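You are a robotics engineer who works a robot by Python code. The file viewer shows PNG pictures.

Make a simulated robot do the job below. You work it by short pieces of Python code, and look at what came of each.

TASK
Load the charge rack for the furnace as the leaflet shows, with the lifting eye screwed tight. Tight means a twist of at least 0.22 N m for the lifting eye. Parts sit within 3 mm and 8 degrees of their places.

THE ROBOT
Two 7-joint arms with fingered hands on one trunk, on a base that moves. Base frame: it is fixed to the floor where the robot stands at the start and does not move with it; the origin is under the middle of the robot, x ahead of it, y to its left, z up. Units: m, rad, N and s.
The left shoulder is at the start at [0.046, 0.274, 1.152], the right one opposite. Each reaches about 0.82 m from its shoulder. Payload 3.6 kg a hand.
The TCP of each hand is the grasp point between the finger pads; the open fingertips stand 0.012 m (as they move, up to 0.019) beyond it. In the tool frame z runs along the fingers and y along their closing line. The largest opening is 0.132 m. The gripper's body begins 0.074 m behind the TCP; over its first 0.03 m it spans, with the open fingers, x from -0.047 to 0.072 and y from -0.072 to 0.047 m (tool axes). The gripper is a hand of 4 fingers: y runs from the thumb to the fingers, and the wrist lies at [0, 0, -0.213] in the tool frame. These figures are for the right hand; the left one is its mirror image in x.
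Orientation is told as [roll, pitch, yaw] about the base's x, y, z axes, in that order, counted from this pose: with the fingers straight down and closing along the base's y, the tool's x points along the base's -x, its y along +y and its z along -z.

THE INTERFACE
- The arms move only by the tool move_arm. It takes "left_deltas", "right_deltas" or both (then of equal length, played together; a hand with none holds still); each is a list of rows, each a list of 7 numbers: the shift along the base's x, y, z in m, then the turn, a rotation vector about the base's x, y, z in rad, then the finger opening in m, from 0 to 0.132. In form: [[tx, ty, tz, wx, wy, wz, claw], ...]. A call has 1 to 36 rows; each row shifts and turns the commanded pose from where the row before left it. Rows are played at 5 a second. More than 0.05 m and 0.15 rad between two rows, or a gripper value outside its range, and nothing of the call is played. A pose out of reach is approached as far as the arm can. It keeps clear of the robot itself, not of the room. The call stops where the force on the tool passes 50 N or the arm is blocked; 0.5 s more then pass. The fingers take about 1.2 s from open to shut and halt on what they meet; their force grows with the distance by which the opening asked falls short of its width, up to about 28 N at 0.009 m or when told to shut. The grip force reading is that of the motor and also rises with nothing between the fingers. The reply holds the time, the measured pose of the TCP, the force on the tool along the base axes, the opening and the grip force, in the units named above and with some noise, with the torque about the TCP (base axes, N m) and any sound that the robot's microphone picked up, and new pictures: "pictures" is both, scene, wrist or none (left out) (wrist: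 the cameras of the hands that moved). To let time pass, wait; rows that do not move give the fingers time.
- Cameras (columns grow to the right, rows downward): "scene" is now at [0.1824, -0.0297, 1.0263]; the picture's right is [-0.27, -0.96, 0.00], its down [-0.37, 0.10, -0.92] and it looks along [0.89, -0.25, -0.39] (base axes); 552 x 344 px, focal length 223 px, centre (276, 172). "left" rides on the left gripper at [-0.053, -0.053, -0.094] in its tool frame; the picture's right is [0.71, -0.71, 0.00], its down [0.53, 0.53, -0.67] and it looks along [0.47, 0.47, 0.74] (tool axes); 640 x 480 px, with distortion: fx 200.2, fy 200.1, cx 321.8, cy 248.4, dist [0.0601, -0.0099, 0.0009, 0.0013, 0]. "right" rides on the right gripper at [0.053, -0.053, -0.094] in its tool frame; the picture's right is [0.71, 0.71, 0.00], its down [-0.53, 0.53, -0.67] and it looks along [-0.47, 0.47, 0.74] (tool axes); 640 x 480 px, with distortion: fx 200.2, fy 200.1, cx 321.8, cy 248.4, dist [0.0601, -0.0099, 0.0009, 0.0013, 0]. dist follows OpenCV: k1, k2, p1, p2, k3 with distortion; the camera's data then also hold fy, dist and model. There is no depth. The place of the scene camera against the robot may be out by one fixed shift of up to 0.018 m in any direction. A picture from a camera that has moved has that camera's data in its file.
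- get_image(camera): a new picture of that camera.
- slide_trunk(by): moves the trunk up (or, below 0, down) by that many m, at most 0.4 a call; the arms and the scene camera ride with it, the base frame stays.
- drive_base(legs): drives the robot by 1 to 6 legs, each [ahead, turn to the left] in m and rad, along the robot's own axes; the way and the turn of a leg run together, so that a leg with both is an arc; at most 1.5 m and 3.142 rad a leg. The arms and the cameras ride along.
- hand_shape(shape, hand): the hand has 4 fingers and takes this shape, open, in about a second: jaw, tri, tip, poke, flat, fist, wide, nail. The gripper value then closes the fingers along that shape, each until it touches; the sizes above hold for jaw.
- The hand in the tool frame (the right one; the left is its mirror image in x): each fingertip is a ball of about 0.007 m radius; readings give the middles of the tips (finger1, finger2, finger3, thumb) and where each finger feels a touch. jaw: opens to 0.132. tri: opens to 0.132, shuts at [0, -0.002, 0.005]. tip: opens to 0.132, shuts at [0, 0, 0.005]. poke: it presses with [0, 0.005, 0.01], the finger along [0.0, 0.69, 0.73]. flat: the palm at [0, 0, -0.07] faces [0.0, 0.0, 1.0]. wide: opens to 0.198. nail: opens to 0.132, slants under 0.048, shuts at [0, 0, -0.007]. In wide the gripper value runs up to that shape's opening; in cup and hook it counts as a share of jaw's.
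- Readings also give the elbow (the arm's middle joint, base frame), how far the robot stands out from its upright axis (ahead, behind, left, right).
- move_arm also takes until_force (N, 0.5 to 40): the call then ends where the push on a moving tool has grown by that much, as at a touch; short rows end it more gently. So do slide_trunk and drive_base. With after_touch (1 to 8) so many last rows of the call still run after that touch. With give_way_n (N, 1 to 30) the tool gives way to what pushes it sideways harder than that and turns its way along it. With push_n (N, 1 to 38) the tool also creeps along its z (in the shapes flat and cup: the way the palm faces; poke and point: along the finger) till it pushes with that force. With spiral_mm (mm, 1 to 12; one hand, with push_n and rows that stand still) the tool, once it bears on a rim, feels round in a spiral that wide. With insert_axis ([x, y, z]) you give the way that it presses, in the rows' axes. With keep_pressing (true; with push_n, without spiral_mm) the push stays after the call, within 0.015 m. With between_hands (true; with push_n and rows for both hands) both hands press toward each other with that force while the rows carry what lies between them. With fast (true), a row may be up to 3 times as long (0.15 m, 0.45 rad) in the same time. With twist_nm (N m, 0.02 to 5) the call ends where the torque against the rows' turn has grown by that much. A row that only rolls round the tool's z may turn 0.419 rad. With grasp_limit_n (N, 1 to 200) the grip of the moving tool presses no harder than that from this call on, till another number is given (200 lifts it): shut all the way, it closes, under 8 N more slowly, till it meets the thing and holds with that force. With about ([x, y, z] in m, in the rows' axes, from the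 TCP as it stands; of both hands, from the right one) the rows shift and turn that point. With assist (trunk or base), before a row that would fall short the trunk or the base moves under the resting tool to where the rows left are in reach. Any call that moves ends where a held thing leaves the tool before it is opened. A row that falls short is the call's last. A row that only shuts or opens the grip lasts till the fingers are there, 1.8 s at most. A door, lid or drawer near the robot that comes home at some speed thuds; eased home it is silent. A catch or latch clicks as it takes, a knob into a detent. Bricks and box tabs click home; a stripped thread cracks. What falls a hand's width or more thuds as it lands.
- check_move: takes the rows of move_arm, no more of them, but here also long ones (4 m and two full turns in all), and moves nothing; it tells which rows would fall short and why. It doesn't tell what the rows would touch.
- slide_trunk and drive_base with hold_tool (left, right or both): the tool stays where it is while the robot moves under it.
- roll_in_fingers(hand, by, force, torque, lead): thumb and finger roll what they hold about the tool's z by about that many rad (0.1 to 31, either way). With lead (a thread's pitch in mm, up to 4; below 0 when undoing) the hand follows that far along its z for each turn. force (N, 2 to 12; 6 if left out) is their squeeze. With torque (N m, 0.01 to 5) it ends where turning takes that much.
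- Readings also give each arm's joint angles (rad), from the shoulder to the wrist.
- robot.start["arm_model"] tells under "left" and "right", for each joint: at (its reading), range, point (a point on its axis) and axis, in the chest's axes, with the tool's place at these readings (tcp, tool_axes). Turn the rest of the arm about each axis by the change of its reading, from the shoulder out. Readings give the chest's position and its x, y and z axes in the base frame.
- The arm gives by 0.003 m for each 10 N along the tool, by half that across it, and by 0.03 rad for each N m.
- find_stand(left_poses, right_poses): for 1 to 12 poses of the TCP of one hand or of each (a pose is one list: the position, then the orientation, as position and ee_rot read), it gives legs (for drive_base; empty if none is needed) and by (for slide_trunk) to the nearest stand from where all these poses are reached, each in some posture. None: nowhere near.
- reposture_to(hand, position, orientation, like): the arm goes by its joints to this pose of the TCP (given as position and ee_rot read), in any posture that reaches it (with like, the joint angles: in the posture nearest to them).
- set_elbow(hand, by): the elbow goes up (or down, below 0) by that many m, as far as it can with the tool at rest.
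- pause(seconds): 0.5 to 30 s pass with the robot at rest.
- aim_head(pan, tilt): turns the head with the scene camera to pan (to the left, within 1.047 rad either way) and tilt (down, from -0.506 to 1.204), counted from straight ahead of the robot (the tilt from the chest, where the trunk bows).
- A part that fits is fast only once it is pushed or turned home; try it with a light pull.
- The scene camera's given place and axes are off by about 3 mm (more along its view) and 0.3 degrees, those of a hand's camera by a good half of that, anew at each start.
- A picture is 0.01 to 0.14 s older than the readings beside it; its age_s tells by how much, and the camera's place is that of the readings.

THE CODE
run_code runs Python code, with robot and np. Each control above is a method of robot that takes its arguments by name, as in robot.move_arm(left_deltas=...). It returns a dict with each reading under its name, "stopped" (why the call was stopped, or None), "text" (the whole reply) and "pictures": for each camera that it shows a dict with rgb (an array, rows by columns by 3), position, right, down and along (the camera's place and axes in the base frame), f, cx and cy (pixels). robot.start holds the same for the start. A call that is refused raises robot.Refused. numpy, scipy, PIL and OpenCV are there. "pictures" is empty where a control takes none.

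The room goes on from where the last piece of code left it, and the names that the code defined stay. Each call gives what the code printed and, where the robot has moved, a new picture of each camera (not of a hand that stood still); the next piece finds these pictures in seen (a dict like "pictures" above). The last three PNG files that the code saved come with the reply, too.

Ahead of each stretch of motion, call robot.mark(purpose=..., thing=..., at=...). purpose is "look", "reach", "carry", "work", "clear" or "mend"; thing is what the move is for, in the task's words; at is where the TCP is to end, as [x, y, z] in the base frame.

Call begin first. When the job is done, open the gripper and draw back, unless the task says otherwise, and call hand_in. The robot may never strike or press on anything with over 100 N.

Request:
begin()

```text
The code runs in /workdir/runs/start0.
clock: 0.0
left_position: [0.4711, 0.1099, 1.2405]
left_ee_rot: [0.0, -0.001, 0.002]
left_wrist_force: [0.3, 0.5, 0.3]
left_torque: [-0.02, -0.01, 0.0]
left_finger_gap: 0.1319
left_grasp_force: 0.0
left_shape: jaw
left_fingertips: [[-0.0728, 0.0, 0.0045], [0.0003, 0.073, 0.0046], [0.0726, -0.0004, 0.0048], [0.0006, -0.0728, 0.0047]]
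left_joint angles: [2.101, 0.665, -1.201, 1.066, -1.155, 2.011, -0.579]
left_elbow: [0.309, 0.309, 1.3238]
right_position: [0.3522, -0.2267, 1.1965]
right_ee_rot: [0.0, 0.002, -0.001]
right_wrist_force: [-0.1, 0.7, 0.0]
right_torque: [-0.03, 0.01, -0.02]
right_finger_gap: 0.1315
right_grasp_force: 0.1
right_shape: jaw
right_fingertips: [[0.0717, -0.0003, 0.0053], [0.0005, 0.0718, 0.0054], [-0.0721, -0.0002, 0.0045], [0.0002, -0.0726, 0.0049]]
right_joint angles: [1.902, 1.197, -1.014, 1.866, -0.958, 1.95, 2.838]
right_elbow: [0.2504, -0.4683, 1.2885]
trunk travel left (down, up): [-0.4, 0.276]
robot x, y, heading: [-0.002, -0.0018, 0.002]
stands out: [0.552, 0.255, 0.378, 0.535]
chest position: [0.0089, 0.0002, 1.123]
chest axes: [[0.9992, -0.0001, -0.0389], [0.0001, 1.0, 0.0], [0.0389, 0.0, 0.9992]]
head pan, tilt: [-0.276, 0.396]
at 0 s; pictures: scene, right, left
```

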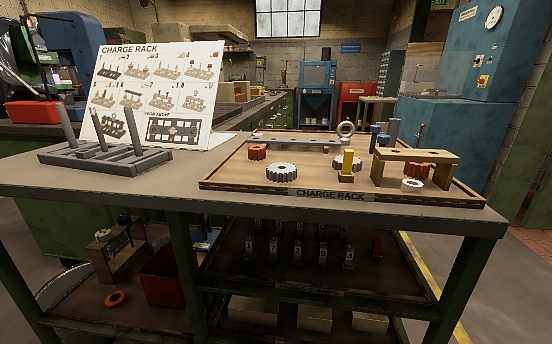

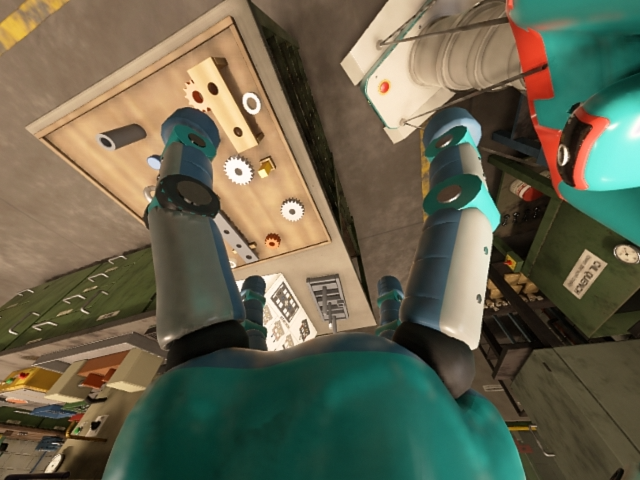

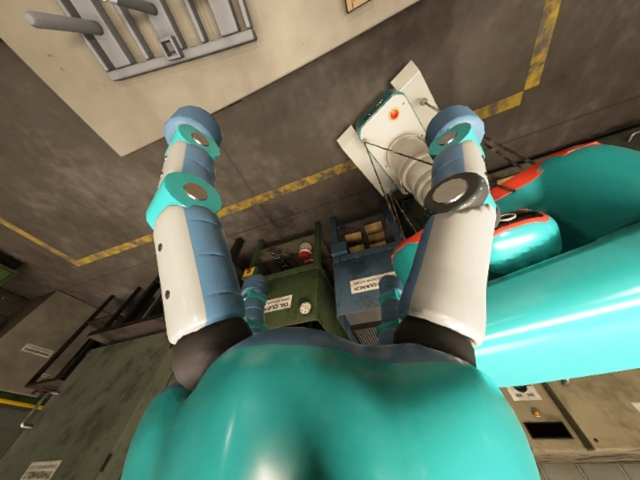

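```python
from PIL import Image
import cv2, json
s=robot.start
print(s.keys())
for k,v in s['pictures'].items():
    print(k,{a:b for a,b in v.items() if a!='rgb'})
print(s['arm_model'])
def up(img,box,sc,name):
    im=Image.fromarray(img).crop(box); im=im.resize((im.width*sc,im.height*sc),Image.LANCZOS); im.save(name)
p=s['pictures']['scene']['rgb']
up(p,(70,30,240,160),8,'a.png')
up(p,(190,100,500,220),5,'b.png')
up(p,(20,90,190,190),7,'c.png')
```

```text
dict_keys(['stopped', 'text', 'clock', 'left_position', 'left_ee_rot', 'left_wrist_force', 'left_torque', 'left_finger_gap', 'left_grasp_force', 'left_shape', 'left_fingertips', 'left_joint angles', 'left_elbow', 'right_position', 'right_ee_rot', 'right_wrist_force', 'right_torque', 'right_finger_gap', 'right_grasp_force', 'right_shape', 'right_fingertips', 'right_joint angles', 'right_elbow', 'trunk travel left (down, up)', 'robot x, y, heading', 'stands out', 'chest position', 'chest axes', 'head pan, tilt', 'pictures', 'arm_model'])
scene {'position': array([ 0.1824, -0.0297,  1.0263]), 'right': array([-2.718e-01, -9.623e-01,  2.000e-04]), 'down': array([-0.3717,  0.1048, -0.9224]), 'along': array([ 0.8877, -0.2508, -0.3862]), 'f': 223.1, 'cx': 276.0, 'cy': 172.0, 'age_s': 0.028}
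right {'position': array([ 0.3004, -0.2785,  1.2894]), 'right': array([-0.7072,  0.707 ,  0.0012]), 'down': array([0.5274, 0.5265, 0.6669]), 'along': array([ 0.4708,  0.4723, -0.7452]), 'f': 200.2, 'cx': 321.8, 'cy': 248.4, 'fy': 200.1, 'dist': array([ 0.0601, -0.0099,  0.0009,  0.0013,  0.    ]), 'model': 'radial', 'age_s': 0.042}
left {'position': array([0.5245, 0.0572, 1.3342]), 'right': array([-7.062e-01, -7.080e-01, -5.000e-04]), 'down': array([-0.5267,  0.5249,  0.6686]), 'along': array([-0.4731,  0.4724, -0.7436]), 'f': 200.2, 'cx': 321.8, 'cy': 248.4, 'fy': 200.1, 'dist': array([ 0.0601, -0.0099,  0.0009,  0.0013,  0.    ]), 'model': 'radial', 'age_s': 0.044}
{'left': {'at': [2.10103, 0.6648, -1.20044, 1.06692, -1.15506, 2.01097, -0.57945], 'range': [[-1.15192, 2.96706], [-0.40143, 2.56563], [-2.56563, 2.56563], [0.03491, 2.51327], [-2.86234, 2.86234], [-2.00713, 2.00713], [-3.00197, 3.00197]], 'point': [[0.0189, 0.2146, 0.0015], [0.0362, 0.2737, 0.0304], [0.1116, 0.2925, 0.0826], [0.2905, 0.3081, 0.2102], [0.3539, 0.2572, 0.2627], [0.4478, 0.1092, 0.35], [0.4499, 0.1092, 0.295]], 'axis': [[0.0003, -0.9553, -0.2955], [-0.5065, -0.2549, 0.8237], [-0.8054, -0.2012, -0.5575], [0.5836, -0.1046, -0.8053], [-0.4796, 0.7558, -0.4458], [0.8352, 0.549, 0.0324], [-0.0392, 0.0007, 0.9992]], 'slides': [False, False, False, False, False, False, False], 'tcp': [0.4561, 0.1091, 0.1373], 'tool_axes': [[-0.9992, -0.0018, -0.0392], [-0.0018, 1.0, -0.0008], [0.0392, -0.0007, -0.9992]]}, 'right': {'at': [1.90206, 1.19677, -1.01386, 1.86628, -0.95906, 1.94971, 2.83738], 'range': [[-1.15192, 2.96706], [-0.40143, 2.56563], [-2.56563, 2.56563], [0.03491, 2.51327], [-2.86234, 2.86234], [-2.00713, 2.00713], [-3.00197, 3.00197]], 'point': [[0.0189, -0.2146, 0.0015], [0.0379, -0.2747, 0.0269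], [0.0931, -0.339, 0.0668], [0.2352, -0.4679, 0.175], [0.2798, -0.3993, 0.2265], [0.3313, -0.2257, 0.301], [0.3335, -0.2257, 0.2461]], 'axis': [[-0.0003, -0.9553, 0.2955], [0.326, -0.2795, -0.9031], [0.5899, -0.6864, 0.4254], [-0.6673, -0.1177, 0.7354], [0.2633, 0.8864, 0.3808], [-0.9536, 0.2989, -0.0365], [0.0384, 0.0005, -0.9993]], 'slides': [False, False, False, False, False, False, False], 'tcp': [0.3395, -0.2256, 0.0883], 'tool_axes': [[-0.9993, -0.0006, -0.0384], [-0.0007, 1.0, 0.0005], [0.0384, 0.0005, -0.9993]]}}
at 0 s; pictures: a.png, b.png, c.png
```

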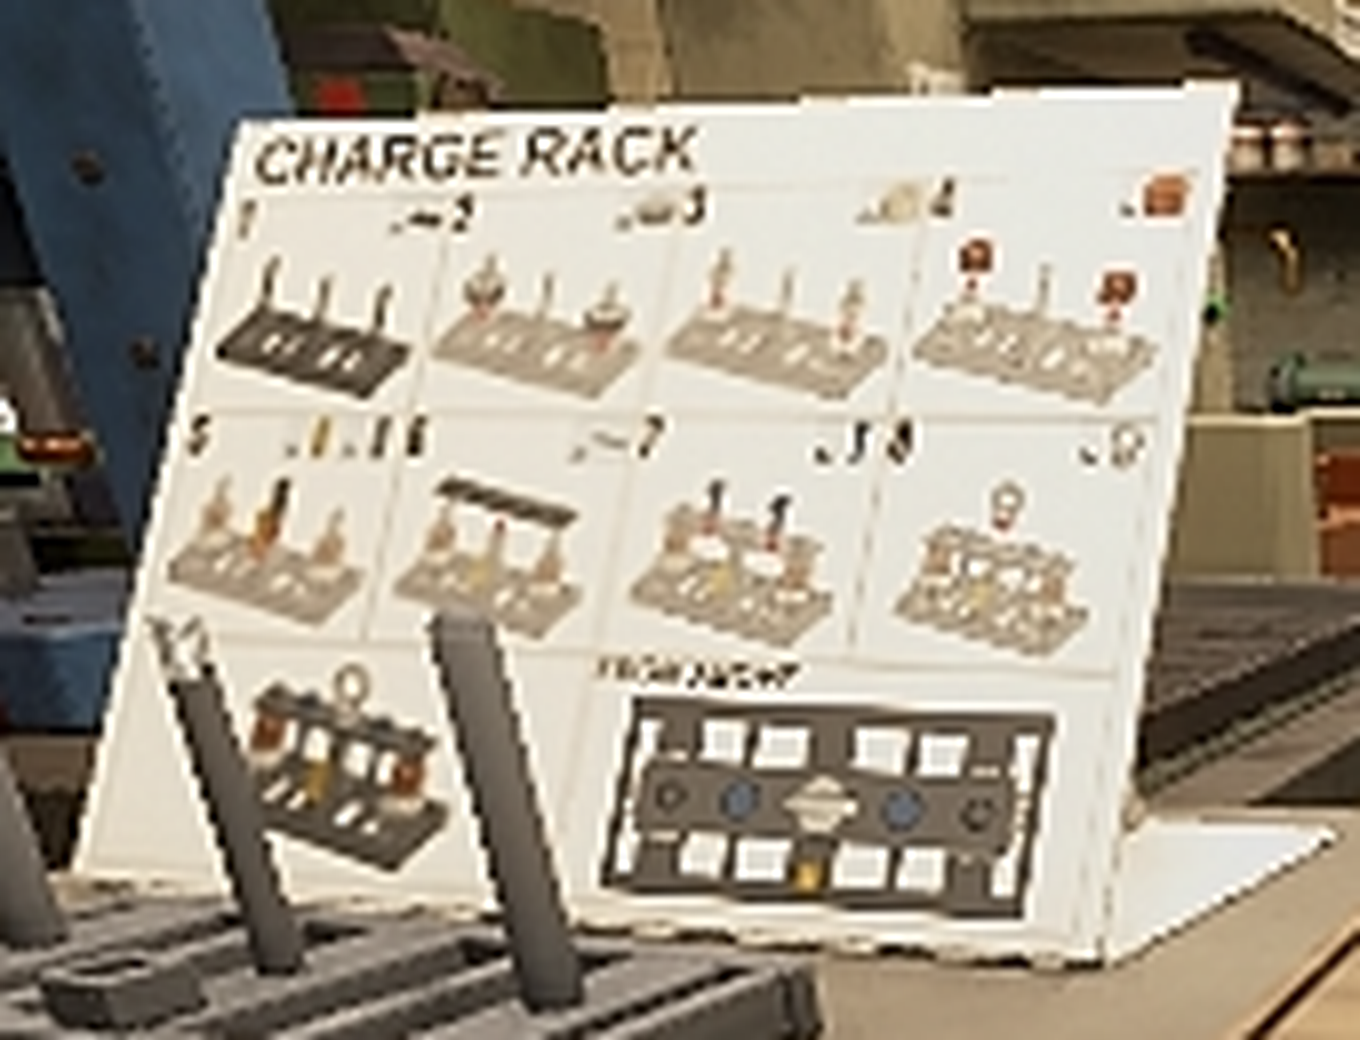

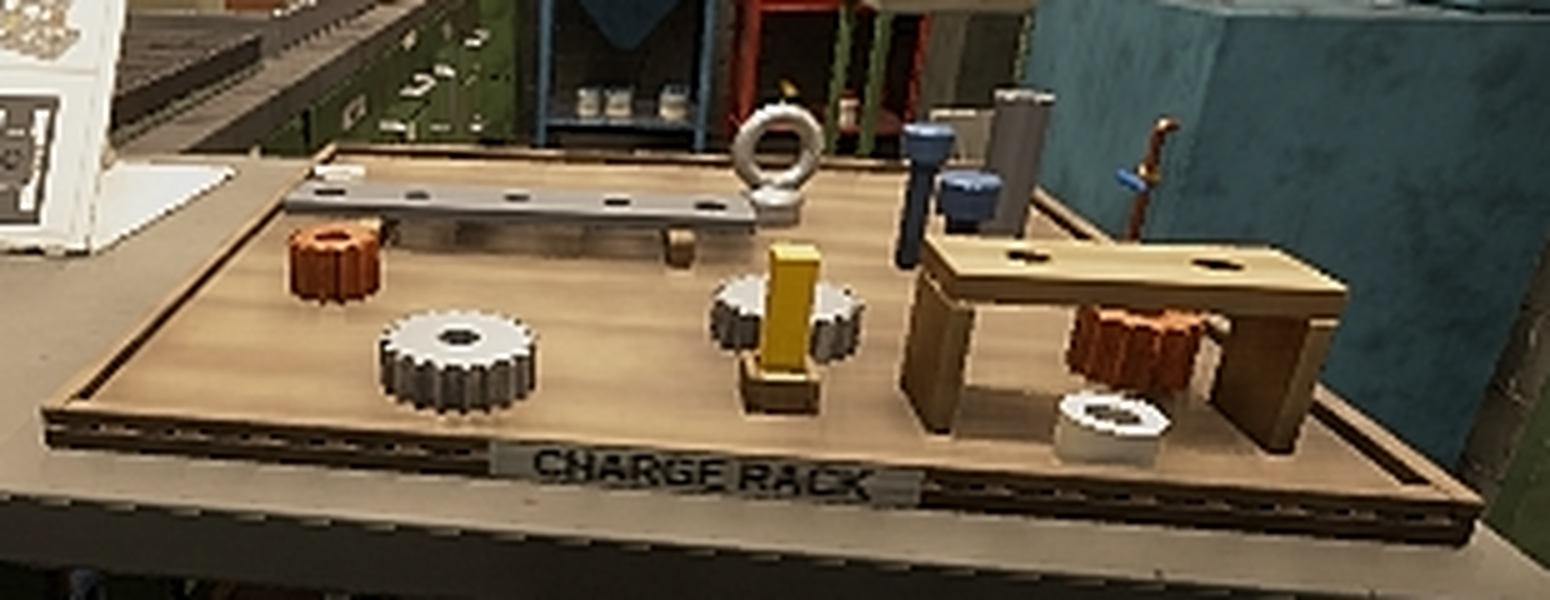

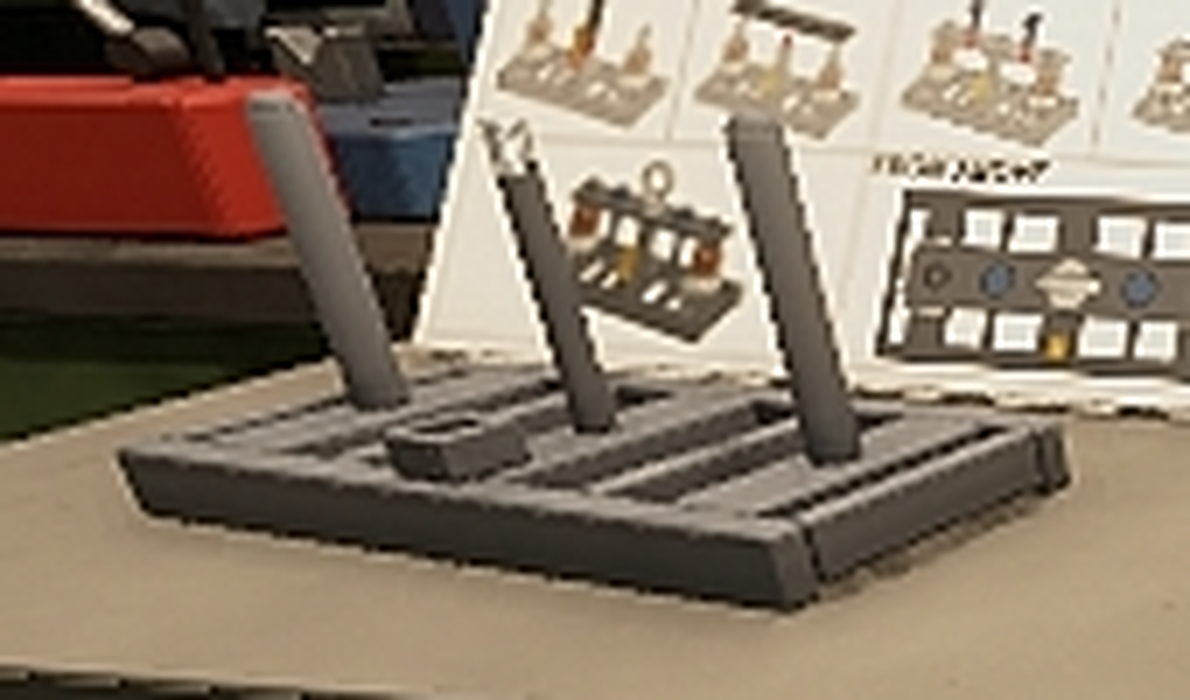

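```python
p=s['pictures']['right']['rgb']
up(p,(20,0,360,280),4,'a.png')
up(p,(230,260,360,360),10,'b.png')
up(s['pictures']['left']['rgb'],(0,0,300,160),5,'c.png')
```

```text
at 0 s; pictures: a.png, b.png, c.png
```

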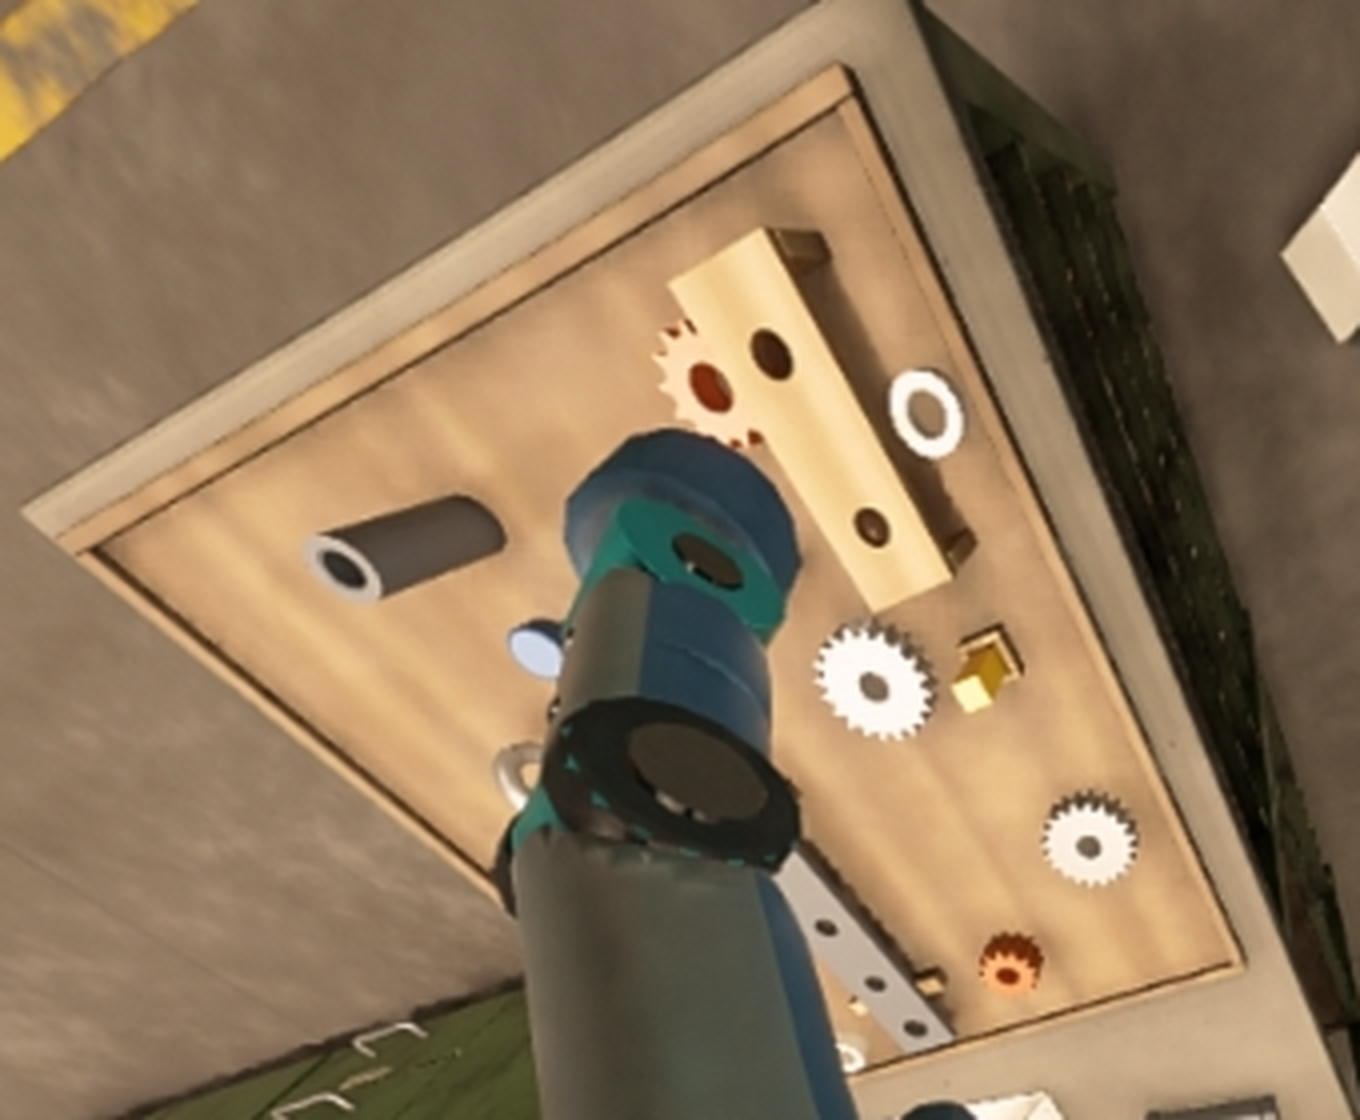

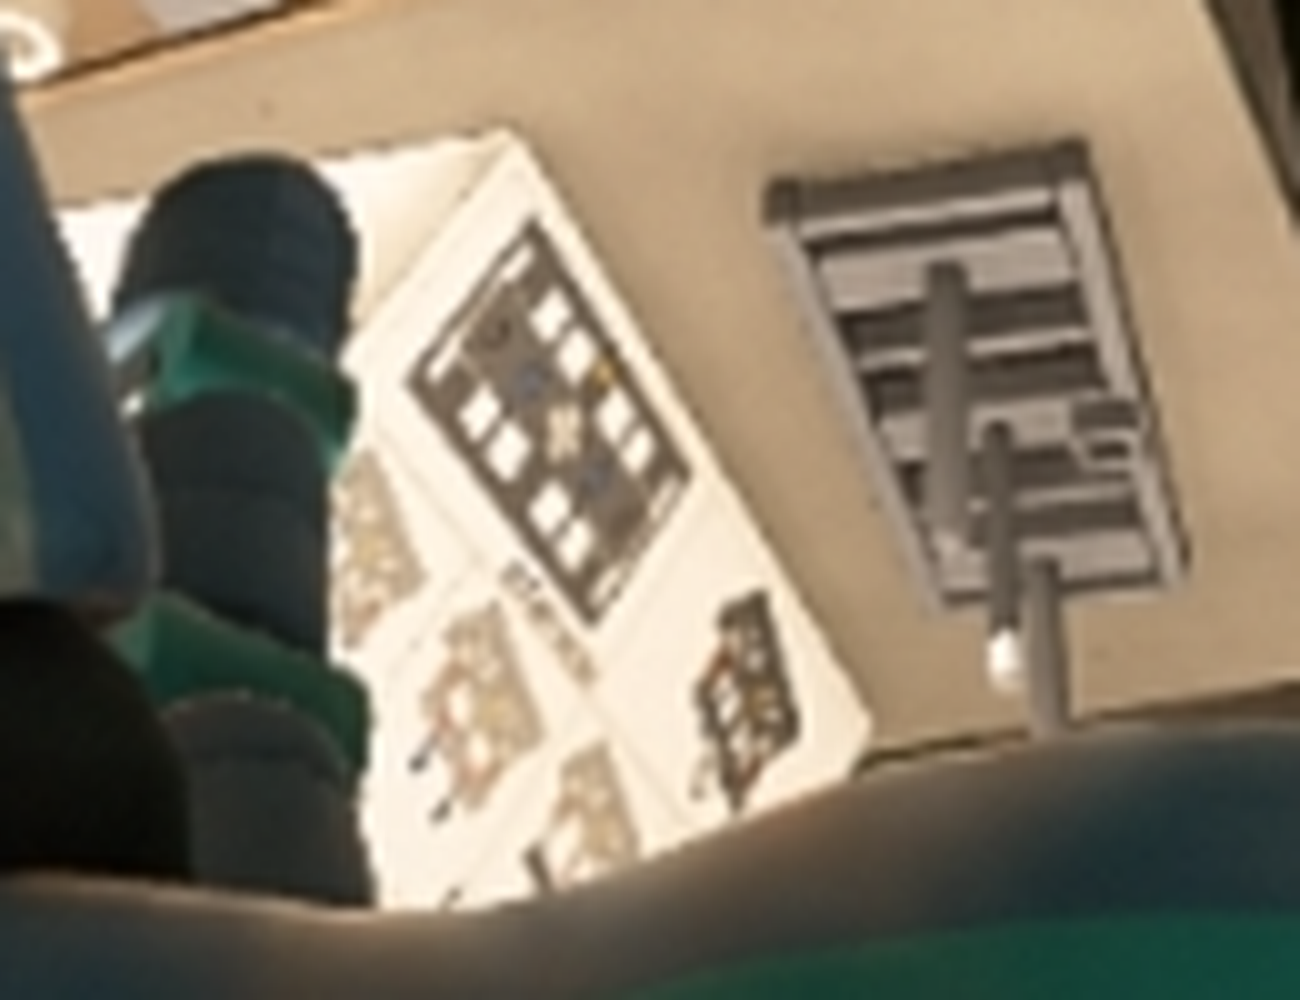

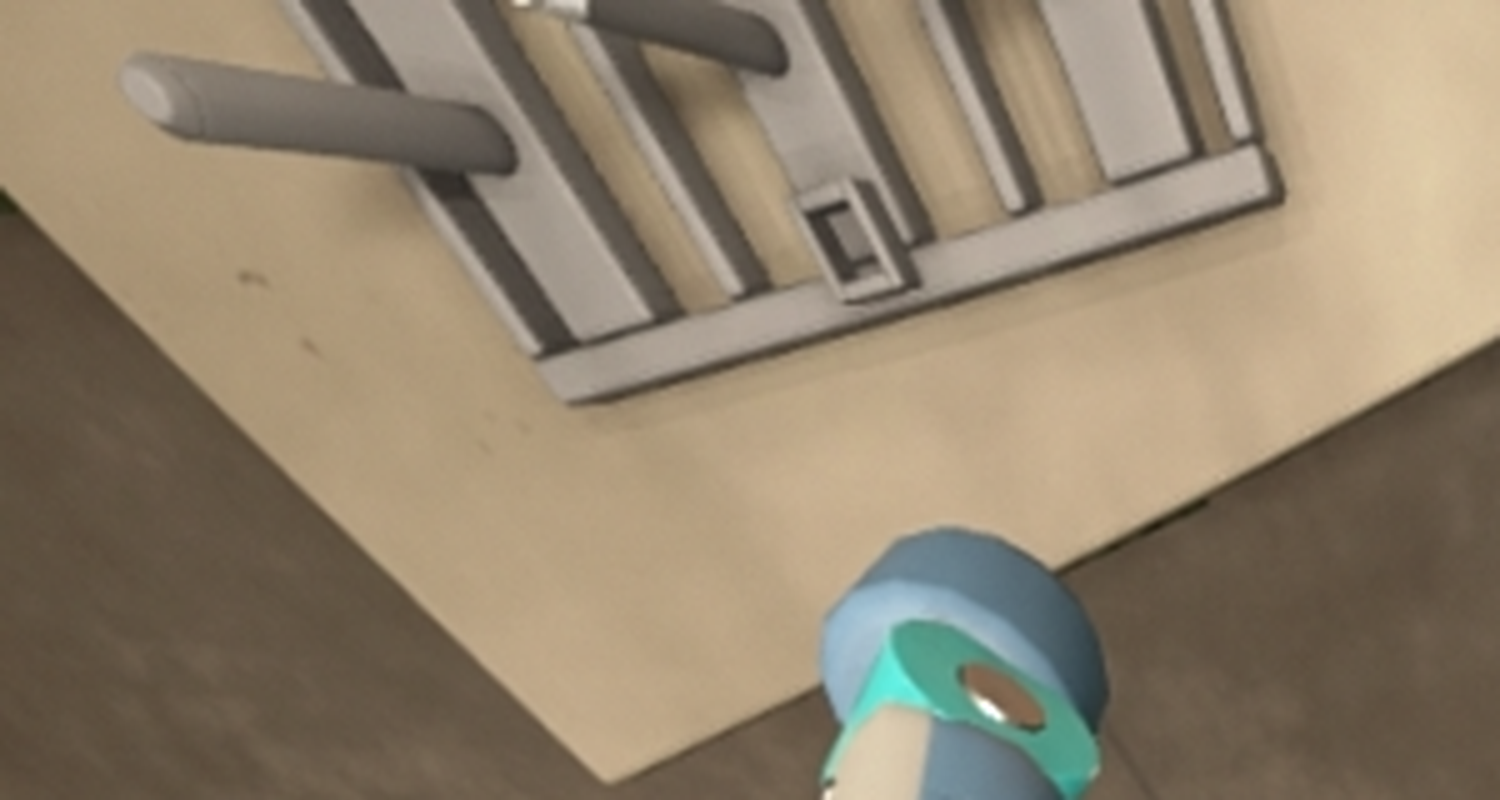

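```python
from scipy.spatial.transform import Rotation as Rot
from scipy.optimize import least_squares
def Kd(c):
    K=np.array([[c['f'],0,c['cx']],[0,c.get('fy',c['f']),c['cy']],[0,0,1.]])
    return K,np.array(c.get('dist',np.zeros(5)),float)
def Rc(c):
    R=np.array([c['right'],c['down'],c['along']],float)
    u,_,vt=np.linalg.svd(R); return u@vt
def ray(c,u,v):
    K,d=Kd(c)
    q=cv2.undistortPointsIter(np.array([[[u,v]]],float),K,d,None,None,(cv2.TERM_CRITERIA_COUNT|cv2.TERM_CRITERIA_EPS,50,1e-9))[0,0]
    r=Rc(c).T@np.array([q[0],q[1],1.]); return r/np.linalg.norm(r)
def proj(c,P):
    P=np.atleast_2d(np.array(P,float)); K,d=Kd(c)
    X=(P-c['position'])@Rc(c).T
    return cv2.projectPoints(X,np.zeros(3),np.zeros(3),K,d)[0][:,0]
def onz(c,u,v,z):
    r=ray(c,u,v); return c['position']+r*(z-c['position'][2])/r[2]
def tri(*obs):
    A=np.zeros((3,3));b=np.zeros(3)
    for c,u,v in obs:
        r=ray(c,u,v);M=np.eye(3)-np.outer(r,r);A+=M;b+=M@c['position']
    P=np.linalg.solve(A,b)
    return P.round(4),[ (proj(c,P)[0]-[u,v]).round(1).tolist() for c,u,v in obs]
S0,R0,L0=[s['pictures'][k] for k in('scene','right','left')]
def b_(x,y): return (S0,190+x/5-.5,100+y/5-.5)
def r_(x,y): return (R0,20+x/4-.5,y/4-.5)
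print('gear1 top',tri(b_(459,336),r_(1089,846)))
print('orange1 top',tri(b_(335,236),r_(1008,975)))
print('ring top',tri(b_(1113,411),r_(927,413)))
print('tube top',tri(b_(1024,95),r_(344,568)))
print('yellow top',tri(b_(796,249),r_(972,694)))
print('standhole',tri(b_(1217,264),r_(772,354)),tri(b_(1028,257),r_(872,527)))
print('tray corner FL',tri(b_(42,408),r_(1243,968)))
print('tray corner FR',tri(b_(1482,507),r_(843,64)))
print('bar holes',tri(b_(330,191),r_(915,1028)),tri(b_(418,195),r_(875,984)),tri(b_(517,198),r_(826,927)))
print('blue',tri(b_(929,130),r_(535,652)))
def c_(x,y): return (S0,20+x/7-.5,90+y/7-.5)
def l_(x,y): return (L0,x/5-.5,y/5-.5)
def rb_(x,y): return (R0,230+x/10-.5,260+y/10-.5)
print('post L top',tri(c_(275,97),l_(145,90)))
print('post L base',tri(c_(378,398),l_(490,140),rb_(1043,570)))
print('rack FL top',tri(c_(120,452),l_(565,402),rb_(1180,578)))
print('rack FR top',tri(c_(778,536),l_(1270,195),rb_(1080,172)))
print('post R top',tri(c_(752,120),rb_(950,548)))
print('table FL', tri((S0,0,0),l_(610,782)))
```

```text
gear1 top (array([ 0.5317, -0.1449,  0.8784]), [[3.6, 2.2], [0.9, 3.1]])
orange1 top (array([ 0.6419, -0.1221,  0.8858]), [[2.9, 1.9], [1.0, 2.7]])
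ring top (array([ 0.4214, -0.3225,  0.8776]), [[4.9, 1.8], [0.3, 5.3]])
tube top (array([ 0.6075, -0.4415,  0.9389]), [[3.5, 1.2], [2.6, 5.8]])
yellow top (array([ 0.487 , -0.2473,  0.9158]), [[4.1, 2.0], [0.7, 4.2]])
standhole (array([ 0.4348, -0.3647,  0.9177]), [[4.9, 1.4], [0.8, 6.1]]) (array([ 0.4582, -0.3137,  0.9168]), [[4.4, 1.6], [0.7, 5.0]])
tray corner FL (array([ 0.5378, -0.0024,  0.8654]), [[4.2, 2.5], [1.2, 2.5]])
tray corner FR (array([ 0.362 , -0.3937,  0.8665]), [[5.3, 1.5], [0.0, 6.2]])
bar holes (array([ 0.7316, -0.1376,  0.8828]), [[2.7, 1.8], [1.1, 2.6]]) (array([ 0.7142, -0.179 ,  0.8825]), [[2.5, 1.6], [1.0, 2.7]]) (array([ 0.6925, -0.2248,  0.8831]), [[2.7, 1.7], [1.1, 3.0]])
blue (array([ 0.6007, -0.3868,  0.9266]), [[3.4, 1.4], [1.9, 5.0]])
post L top (array([0.7794, 0.2745, 0.9773]), [[2.4, 0.3], [1.0, 4.2]])
post L base (array([0.7789, 0.2727, 0.881 ]), [[4.2, 1.1], [-0.3, 1.8], [1.0, 0.9]])
rack FL top (array([0.755 , 0.33  , 0.8737]), [[4.7, 1.9], [0.1, 0.2], [1.3, 1.5]])
rack FR top (array([0.6163, 0.1154, 0.875 ]), [[4.3, 2.4], [0.2, 0.1], [1.3, 2.1]])
post R top (array([0.6833, 0.1205, 0.9737]), [[2.5, 1.7], [1.0, 1.3]])
table FL (array([0.6152, 0.2283, 1.1257]), [[-14.4, -7.0], [-1.7, -13.7]])
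at 0 s; pictures: none, as the robot has not moved
```

```python
up(R0['rgb'],(320,0,560,160),5,'a.png')
up(L0['rgb'],(320,40,520,220),5,'b.png')
pairs=[(b_(459,336),r_(1089,846)),(b_(335,236),r_(1008,975)),(b_(1113,411),r_(927,413)),(b_(1024,95),r_(344,568)),(b_(796,249),r_(972,694)),
(b_(1217,264),r_(772,354)),(b_(1028,257),r_(872,527)),(b_(42,408),r_(1243,968)),(b_(1482,507),r_(843,64)),(b_(330,191),r_(915,1028)),(b_(418,195),r_(875,984)),(b_(517,198),r_(826,927)),(b_(929,130),r_(535,652)),
(c_(275,97),l_(145,90)),(c_(378,398),l_(490,140),rb_(1043,570)),(c_(120,452),l_(565,402),rb_(1180,578)),(c_(778,536),l_(1270,195),rb_(1080,172)),(c_(752,120),rb_(950,548))]
def tri_(obs):
    A=np.zeros((3,3));b=np.zeros(3)
    for c,u,v in obs:
        r=ray(c,u,v);M=np.eye(3)-np.outer(r,r);A+=M;b+=M@c['position']
    return np.linalg.solve(A,b)
def res(x):
    S=dict(S0);S['position']=S0['position']+x[:3]
    o=[]
    for pr in pairs:
        ob=[(S if c is S0 else c,u,v) for c,u,v in pr]
        P=tri_(ob)
        for c,u,v in ob:o+=list(proj(c,P)[0]-[u,v])
    return np.array(o+list(x/0.02))
f=least_squares(res,np.zeros(3));print(f.x,np.abs(f.fun).max(),f.fun.std())
S=dict(S0);S['position']=S0['position']+f.x
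for pr in pairs: print(tri_([(S if c is S0 else c,u,v) for c,u,v in pr]).round(4))
for yaw in (-0.42,0.4,-1.2,1.2):
    poses=[[0.79,0.274,1.0,0,0,yaw],[0.79,0.274,0.89,0,0,yaw],[0.61,-0.44,0.93,0,0,yaw],[0.42,-0.32,0.87,0,0,yaw],[0.83,-0.17,0.87,0,0,yaw],[0.69,0.12,0.89,0,0,yaw]]
    for h in('right','left'):
        try:
            r=robot.find_stand(**{h+'_poses':poses}); print(yaw,h,r['text'])
        except Exception as e: print(e)
```

```text
[-0.0079433  -0.00972738 -0.00988943] 1.5032916486740362 0.3530547219054096
[ 0.5304 -0.1497  0.8709]
[ 0.6422 -0.1269  0.8784]
[ 0.4181 -0.3274  0.8692]
[ 0.6081 -0.4496  0.9303]
[ 0.4848 -0.2523  0.9082]
[ 0.4322 -0.3705  0.9088]
[ 0.4557 -0.3191  0.9085]
[ 0.5387 -0.0056  0.8567]
[ 0.3582 -0.3988  0.8574]
[ 0.7327 -0.1426  0.8754]
[ 0.7148 -0.1843  0.8752]
[ 0.6929 -0.2303  0.8756]
[ 0.6007 -0.3939  0.9183]
[0.788  0.2772 0.9667]
[0.7853 0.276  0.8716]
[0.7612 0.3347 0.8639]
[0.6193 0.1153 0.8658]
[0.6871 0.119  0.9669]
-0.42 right legs: [[0.0, 0.785], [0.3182, 0.0], [0.0, -0.262]]
by: 0.0
-0.42 left legs: [[0.15, 0.0], [0.0, -1.571]]
by: 0.0
0.4 right legs: [[0.0, 0.785], [0.3182, 0.0], [0.0, -0.262]]
by: 0.0
0.4 left legs: [[0.15, 0.0], [0.0, -1.571]]
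by: 0.0
-1.2 right legs: [[0.0, 0.785], [0.3182, 0.0], [0.0, -0.262]]
by: 0.0
-1.2 left legs: [[0.15, 0.0], [0.0, -1.571]]
by: 0.0
1.2 right legs: [[0.0, 0.785], [0.3182, 0.0], [0.0, -0.262]]
by: 0.0
1.2 left legs: [[0.15, 0.0], [0.0, -1.571]]
by: 0.0
at 0 s; pictures: scene, a.png, b.png
```

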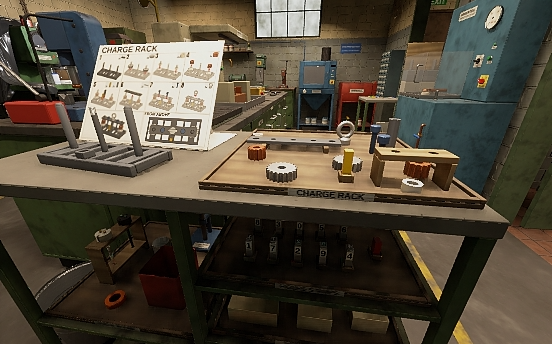

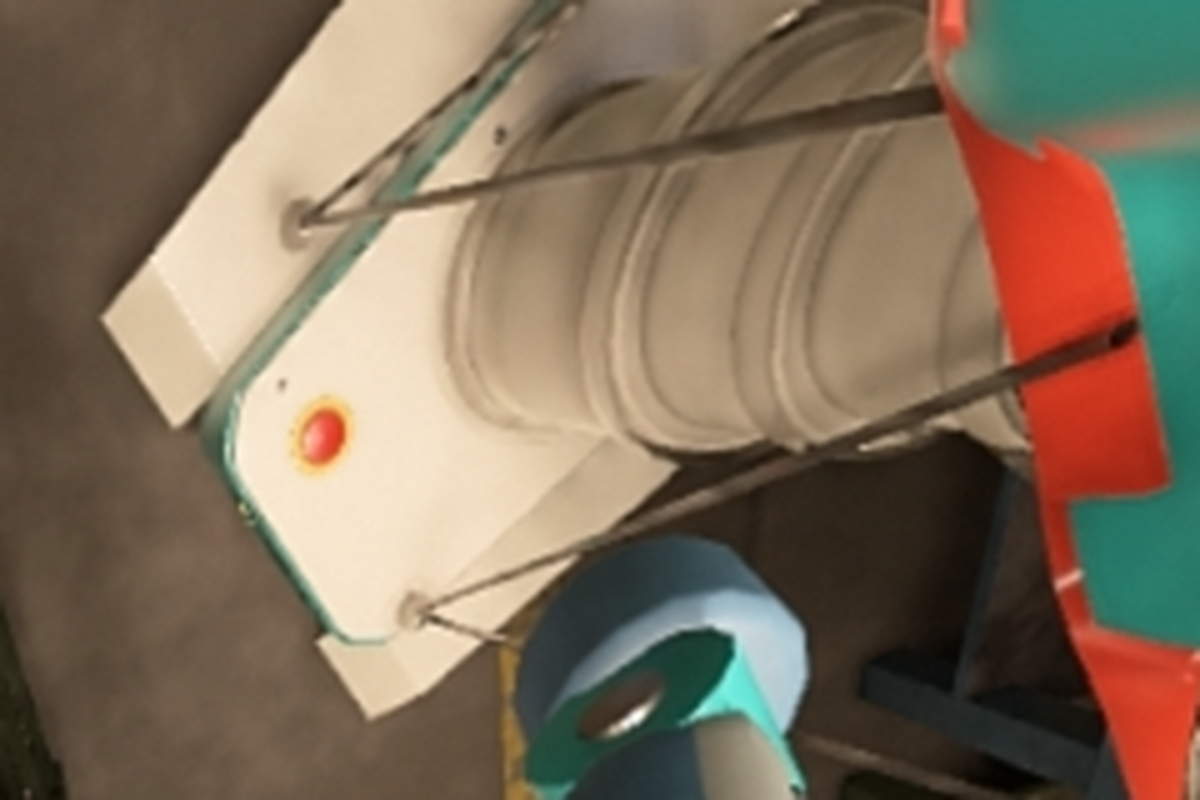

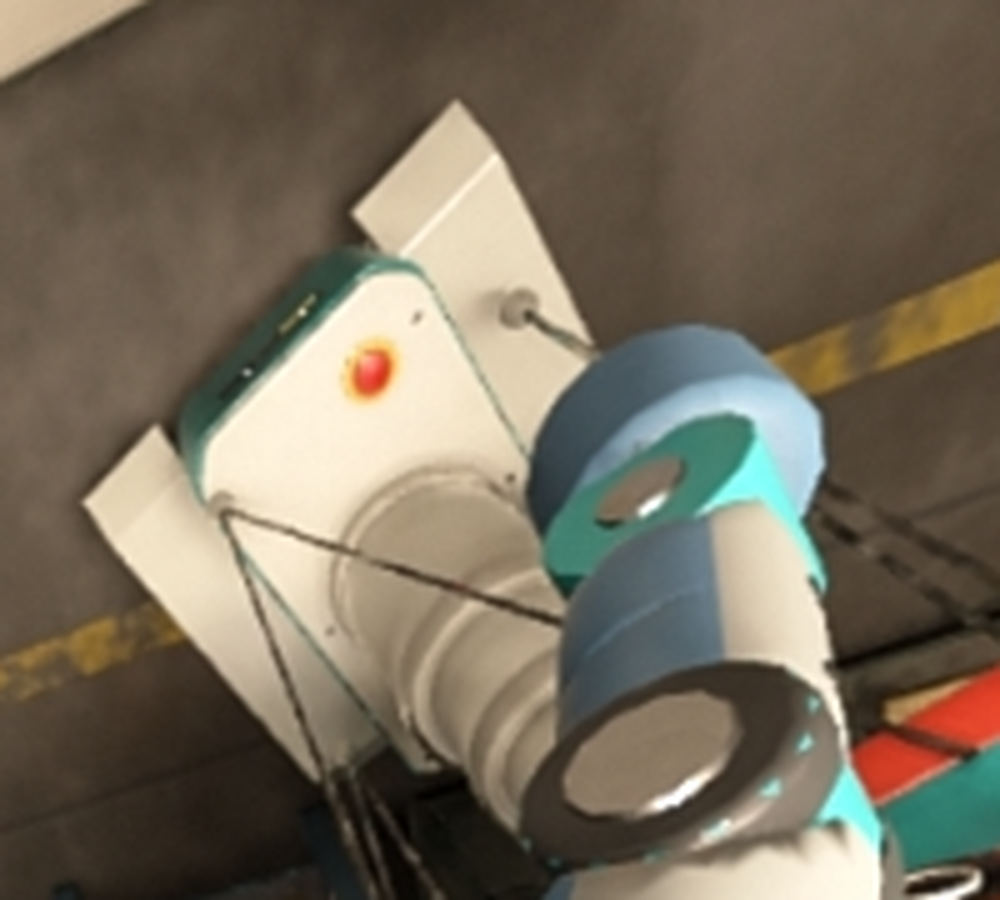

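```python
SOFF=f.x.copy()
def ra(x,y): return (R0,320+x/5-.5,y/5-.5)
def la(x,y): return (L0,320+x/5-.5,40+y/5-.5)
print(tri(ra(102,318),la(458,98)))
print(tri(ra(175,430),la(351,213)))
print(tri(ra(371,720),la(82,503)))
print(tri(ra(322,437),la(372,372)))
zt=0.847
for o in [l_(610,782),l_(1500,335),l_(0,190),r_(22,512),r_(820,0),r_(912,0),r_(1355,1120)]:
    print(onz(*o,zt).round(3))
for u,v in[(0,184),(509,222),(250,202)]: print(onz(S,u,v,zt).round(3))
# legs
for u,v in[(193,340),(425,340),(40,330)]: print(ray(S,u,v))
# leaflet corners
def a_(x,y): return (S,70+x/8-.5,30+y/8-.5)
print(tri(a_(1105,963),rb_(503,132)),tri(a_(75,870),rb_(872,722)),tri(a_(1053,715),rb_(410,380)),tri(a_(603,887),rb_(692,472)))
```

```text
(array([ 0.2478, -0.2216,  0.0846]), [[-0.3, 0.1], [-0.0, 0.4]])
(array([ 0.2474, -0.1179,  0.0762]), [[-0.1, 0.0], [-0.0, 0.2]])
(array([0.2479, 0.2222, 0.0779]), [[-0.3, 0.1], [0.0, 0.3]])
(array([ 0.1751, -0.0518,  0.2374]), [[-0.2, 0.0], [0.0, 0.2]])
[0.727 0.487 0.847]
[0.548 0.09  0.847]
[0.905 0.412 0.847]
[ 0.753 -0.592  0.847]
[ 0.352 -0.414  0.847]
[ 0.33  -0.392  0.847]
[0.593 0.192 0.847]
[0.642 0.328 0.847]
[ 0.323 -0.392  0.847]
[ 0.463 -0.081  0.847]
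[ 0.5428235   0.14253679 -0.82766292]
[ 0.30041277 -0.57413242 -0.7616588 ]
[ 0.56335054  0.51977604 -0.64223752]
(array([ 0.7551, -0.02  ,  0.8466]), [[0.0, 0.0], [0.0, 0.0]]) (array([0.9556, 0.345 , 0.8531]), [[0.3, 0.2], [0.1, 0.1]]) (array([ 0.7945, -0.0119,  0.9197]), [[-0.0, -0.0], [-0.0, -0.0]]) (array([0.8487, 0.1444, 0.8598]), [[0.0, 0.0], [0.0, 0.0]])
at 0 s; pictures: none, as the robot has not moved
```

```python
def b2(x,y): return (S,190+x/5-.5,100+y/5-.5)
zf=0.852
print('gear2',tri(b2(787,297),r_(874,686)))
print('orange2',onz(*r_(711,388),0.878))
print('ring2',tri(b2(338,170),r_(845,1057)))
print('eye',onz(*b2(777,217),zf),tri(b2(778,105),r_(515,790)))
print('pin1 foot',onz(*b2(907,266),zf))
print('pin2 top',onz(*b2(970,179),0.9183))
print('yellow foot',onz(*b2(780,412),zf), 'gear foot',onz(*b2(459,414),zf))
n_=np.array([0.910,-0.414]);t_=np.array([0.414,0.910]);TH=np.arctan2(n_[1],n_[0])
parts=dict(g1=(0.530,-0.150),g2=(0.53,-0.27),r1=(0.418,-0.327),r2=(0.82,-0.17),o1=(0.642,-0.127),o2=(0.46,-0.38),y=(0.485,-0.252),tube=(0.608,-0.45),bar=(0.693,-0.23),p1=(0.6,-0.394),eye=(0.69,-0.35))
print(robot.check_move(right_deltas=[[0.1,0,-0.3,0,0,0,0.1],[0.1,0,0,0,0,0.5,0.1],[0.3,0,0,0,0,0.5,0.1]]))
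```

```text
gear2 (array([ 0.5358, -0.2867,  0.8706]), [[0.1, 0.0], [0.0, 0.1]])
orange2 [ 0.47045299 -0.39004095  0.878     ]
ring2 (array([ 0.8015, -0.1607,  0.8698]), [[0.3, 0.2], [0.1, 0.3]])
eye [ 0.70155604 -0.38682469  0.852     ] (array([ 0.6898, -0.3778,  0.9134]), [[2.0, 0.9], [1.3, 2.9]])
pin1 foot [ 0.60610559 -0.3986231   0.852     ]
pin2 top [ 0.51683067 -0.34575639  0.9183    ]
yellow foot [ 0.47724257 -0.24960135  0.852     ] gear foot [ 0.50577126 -0.14250441  0.852     ]
{'stopped': None, 'text': 'right hand would fall short: row 3 (row 3: the arm is stretched; short by 0.204 m and 0.332 rad; no clear posture reaches the last pose from here; it does with the base 0.3 m ahead and 0.0 to the left; with assist the robot looks for a place from which the rows are in reach)\nright fingertips at the last pose, as now bent (base frame): [[0.813, -0.286, 0.892], [0.791, -0.187, 0.892], [0.891, -0.165, 0.892], [0.913, -0.265, 0.892]]', 'right hand would fall short': 'row 3 (row 3: the arm is stretched; short by 0.204 m and 0.332 rad; no clear posture reaches the last pose from here; it does with the base 0.3 m ahead and 0.0 to the left; with assist the robot looks for a place from which the rows are in reach)', 'right fingertips at the last pose, as now bent (base frame)': [[0.813, -0.286, 0.892], [0.791, -0.187, 0.892], [0.891, -0.165, 0.892], [0.913, -0.265, 0.892]], 'pictures': {}}
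at 0 s; pictures: scene
```

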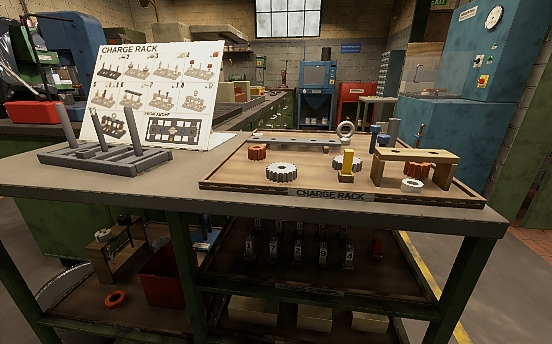

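```python
AM=s['arm_model']
def fk(h,q):
    m=AM[h];R=np.eye(3);p=np.zeros(3);pts=[]
    for i in range(7):
        a=np.array(m['axis'][i]);a/=np.linalg.norm(a);c=np.array(m['point'][i])
        pts.append(R@c+p)
        Ri=Rot.from_rotvec(a*(q[i]-m['at'][i])).as_matrix()
        p=R@(c-Ri@c)+p;R=R@Ri
    return R@np.array(m['tcp'])+p,R@np.array(m['tool_axes']).T,pts
R00=np.diag([-1.,1,-1])
def Rtool(rpy): return Rot.from_euler('xyz',rpy).as_matrix()@R00
CP=np.array(s['chest position']);CA=np.array(s['chest axes']).T
p,R,_=fk('right',s['right_joint angles']);print(CA@p+CP,(CA@R).round(3))
def ik(h,P,Rt,q0,w=0.02):
    m=AM[h];lo,hi=np.array(m['range']).T
    def r(q):
        p,R,_=fk(h,q)
        return np.r_[(p-P)*10,Rot.from_matrix(R@Rt.T).as_rotvec()*3,w*(q-q0)]
    f=least_squares(r,np.clip(q0,lo+1e-3,hi-1e-3),bounds=(lo,hi),max_nfev=60)
    return f.x,np.linalg.norm(f.fun[:3])/10,np.linalg.norm(f.fun[3:6])/3
parts=dict(g1=(0.530,-0.150,.865),g2=(0.536,-0.287,.865),r1=(0.418,-0.327,.865),r2=(0.80,-0.16,.865),o1=(0.642,-0.127,.87),o2=(0.47,-0.39,.87),y=(0.485,-0.252,.9),tube=(0.608,-0.45,.92),bar=(0.693,-0.23,.87),p1=(0.6,-0.394,.91),eye=(0.70,-0.387,.89),PL=(0.787,0.277,1.0),PLd=(0.787,0.277,.88),PR=(0.687,0.119,.88),PC=(0.737,0.198,1.06))
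def stand(u,v,th):
    xy=u*n_+v*t_;return xy,TH+th
for th,v in[(0.5,0.33),(0.6,0.33),(0.7,0.30),(0.7,0.36),(0.8,0.32),(0.95,0.3)]:
    u=0.43-(0.248*np.cos(th)+0.222*np.sin(th))
    xy,psi=stand(u,v,th);Rz=Rot.from_euler('z',psi).as_matrix()
    sh=Rz@np.array([0.046,-0.274,1.152])+[*xy,0]
    print(th,v,round(u,3),xy.round(3),round(psi,3),{k:round(float(np.linalg.norm(np.array(P)+[0,0,.213]-sh)),2) for k,P in parts.items()})
m=AM['right'];print(np.linalg.norm(np.subtract(m['point'][3],m['point'][1])),np.linalg.norm(np.subtract(m['point'][5],m['point'][3])))
```

```text
[ 0.35138953 -0.22552121  1.19803397] [[-1.     0.    -0.002]
 [ 0.     1.     0.001]
 [ 0.002  0.001 -1.   ]]
0.5 0.33 0.106 [0.233 0.256] 0.073 {'g1': 0.28, 'g2': 0.37, 'r1': 0.34, 'r2': 0.53, 'o1': 0.37, 'o2': 0.42, 'y': 0.31, 'tube': 0.54, 'bar': 0.45, 'p1': 0.49, 'eye': 0.55, 'PL': 0.57, 'PLd': 0.57, 'PR': 0.41, 'PC': 0.5}
0.6 0.33 0.1 [0.228 0.259] 0.173 {'g1': 0.27, 'g2': 0.36, 'r1': 0.35, 'r2': 0.51, 'o1': 0.35, 'o2': 0.42, 'y': 0.3, 'tube': 0.53, 'bar': 0.44, 'p1': 0.48, 'eye': 0.54, 'PL': 0.55, 'PLd': 0.55, 'PR': 0.39, 'PC': 0.48}
0.7 0.3 0.097 [0.213 0.233] 0.273 {'g1': 0.25, 'g2': 0.35, 'r1': 0.33, 'r2': 0.5, 'o1': 0.34, 'o2': 0.4, 'y': 0.28, 'tube': 0.51, 'bar': 0.42, 'p1': 0.46, 'eye': 0.52, 'PL': 0.55, 'PLd': 0.55, 'PR': 0.39, 'PC': 0.48}
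0.7 0.36 0.097 [0.238 0.287] 0.273 {'g1': 0.27, 'g2': 0.38, 'r1': 0.38, 'r2': 0.49, 'o1': 0.34, 'o2': 0.45, 'y': 0.32, 'tube': 0.55, 'bar': 0.43, 'p1': 0.5, 'eye': 0.55, 'PL': 0.5, 'PLd': 0.5, 'PR': 0.35, 'PC': 0.43}
0.8 0.32 0.098 [0.222 0.251] 0.373 {'g1': 0.24, 'g2': 0.35, 'r1': 0.35, 'r2': 0.47, 'o1': 0.32, 'o2': 0.42, 'y': 0.29, 'tube': 0.52, 'bar': 0.41, 'p1': 0.47, 'eye': 0.52, 'PL': 0.5, 'PLd': 0.5, 'PR': 0.34, 'PC': 0.43}
0.95 0.3 0.105 [0.22  0.229] 0.523 {'g1': 0.22, 'g2': 0.34, 'r1': 0.35, 'r2': 0.45, 'o1': 0.29, 'o2': 0.42, 'y': 0.28, 'tube': 0.51, 'bar': 0.39, 'p1': 0.46, 'eye': 0.51, 'PL': 0.47, 'PLd': 0.47, 'PR': 0.31, 'PC': 0.4}
0.3133482726934999 0.2894340166601016
at 0 s; pictures: none, as the robot has not moved
```

```python
def rel(P,xy,psi):
    return Rot.from_euler('z',-psi).apply(np.array(P)-[*xy,0])
cur=np.array(s['right_position'])
for th,v in[(0.65,0.32)]:
    u=0.43-(0.248*np.cos(th)+0.222*np.sin(th)); xy,psi=stand(u,v,th);print(xy,psi)
    for k,P in parts.items():
        Pr=rel(P,xy,psi);line=''
        for yaw in np.arange(-4.0,1.1,0.5):
            # yaw in world
            yr=yaw-psi
            r=robot.check_move(right_deltas=[[*(Pr+[0,0,.1]-cur),0,0,yr,0.1],[0,0,-.1,0,0,0,.1]])
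            line+=' X' if 'would fall short' in r['text'] else ' .'
        print(f'{k:5s}',Pr.round(2),line)
print(np.arange(-4.0,1.1,0.5))
```

```text
[0.22186005 0.25053699] 0.22304138105741145
g1    [ 0.21 -0.46  0.86]  X X X X X X X . . . .
g2    [ 0.19 -0.59  0.86]  X X X X X X . . . . .
r1    [ 0.06 -0.61  0.86]  X X X X X X X X X X X
r2    [ 0.47 -0.53  0.86]  X X X X X X . . . . .
o1    [ 0.33 -0.46  0.87]  X X X X X X X . . . .
o2    [ 0.1  -0.68  0.87]  X X X X X X X X X X X
y     [ 0.15 -0.55  0.9 ]  X X X X X X X X X X X
tube  [ 0.22 -0.77  0.92]  X X X X X . . . . . .
bar   [ 0.35 -0.57  0.87]  X X X X X X . . . . .
p1    [ 0.23 -0.71  0.91]  X X X X X . . . . . .
eye   [ 0.33 -0.73  0.89]  X X X X X . . . . . .
PL    [ 0.56 -0.1   1.  ]  X X X X X X X . . . .
PLd   [ 0.56 -0.1   0.88]  X X X X X X X . . . .
PR    [ 0.42 -0.23  0.88]  X X X X X X X X . . .
PC    [ 0.49 -0.17  1.06]  X X X X X X X . . . .
[-4.  -3.5 -3.  -2.5 -2.  -1.5 -1.  -0.5  0.   0.5  1. ]
at 0 s; pictures: scene
```

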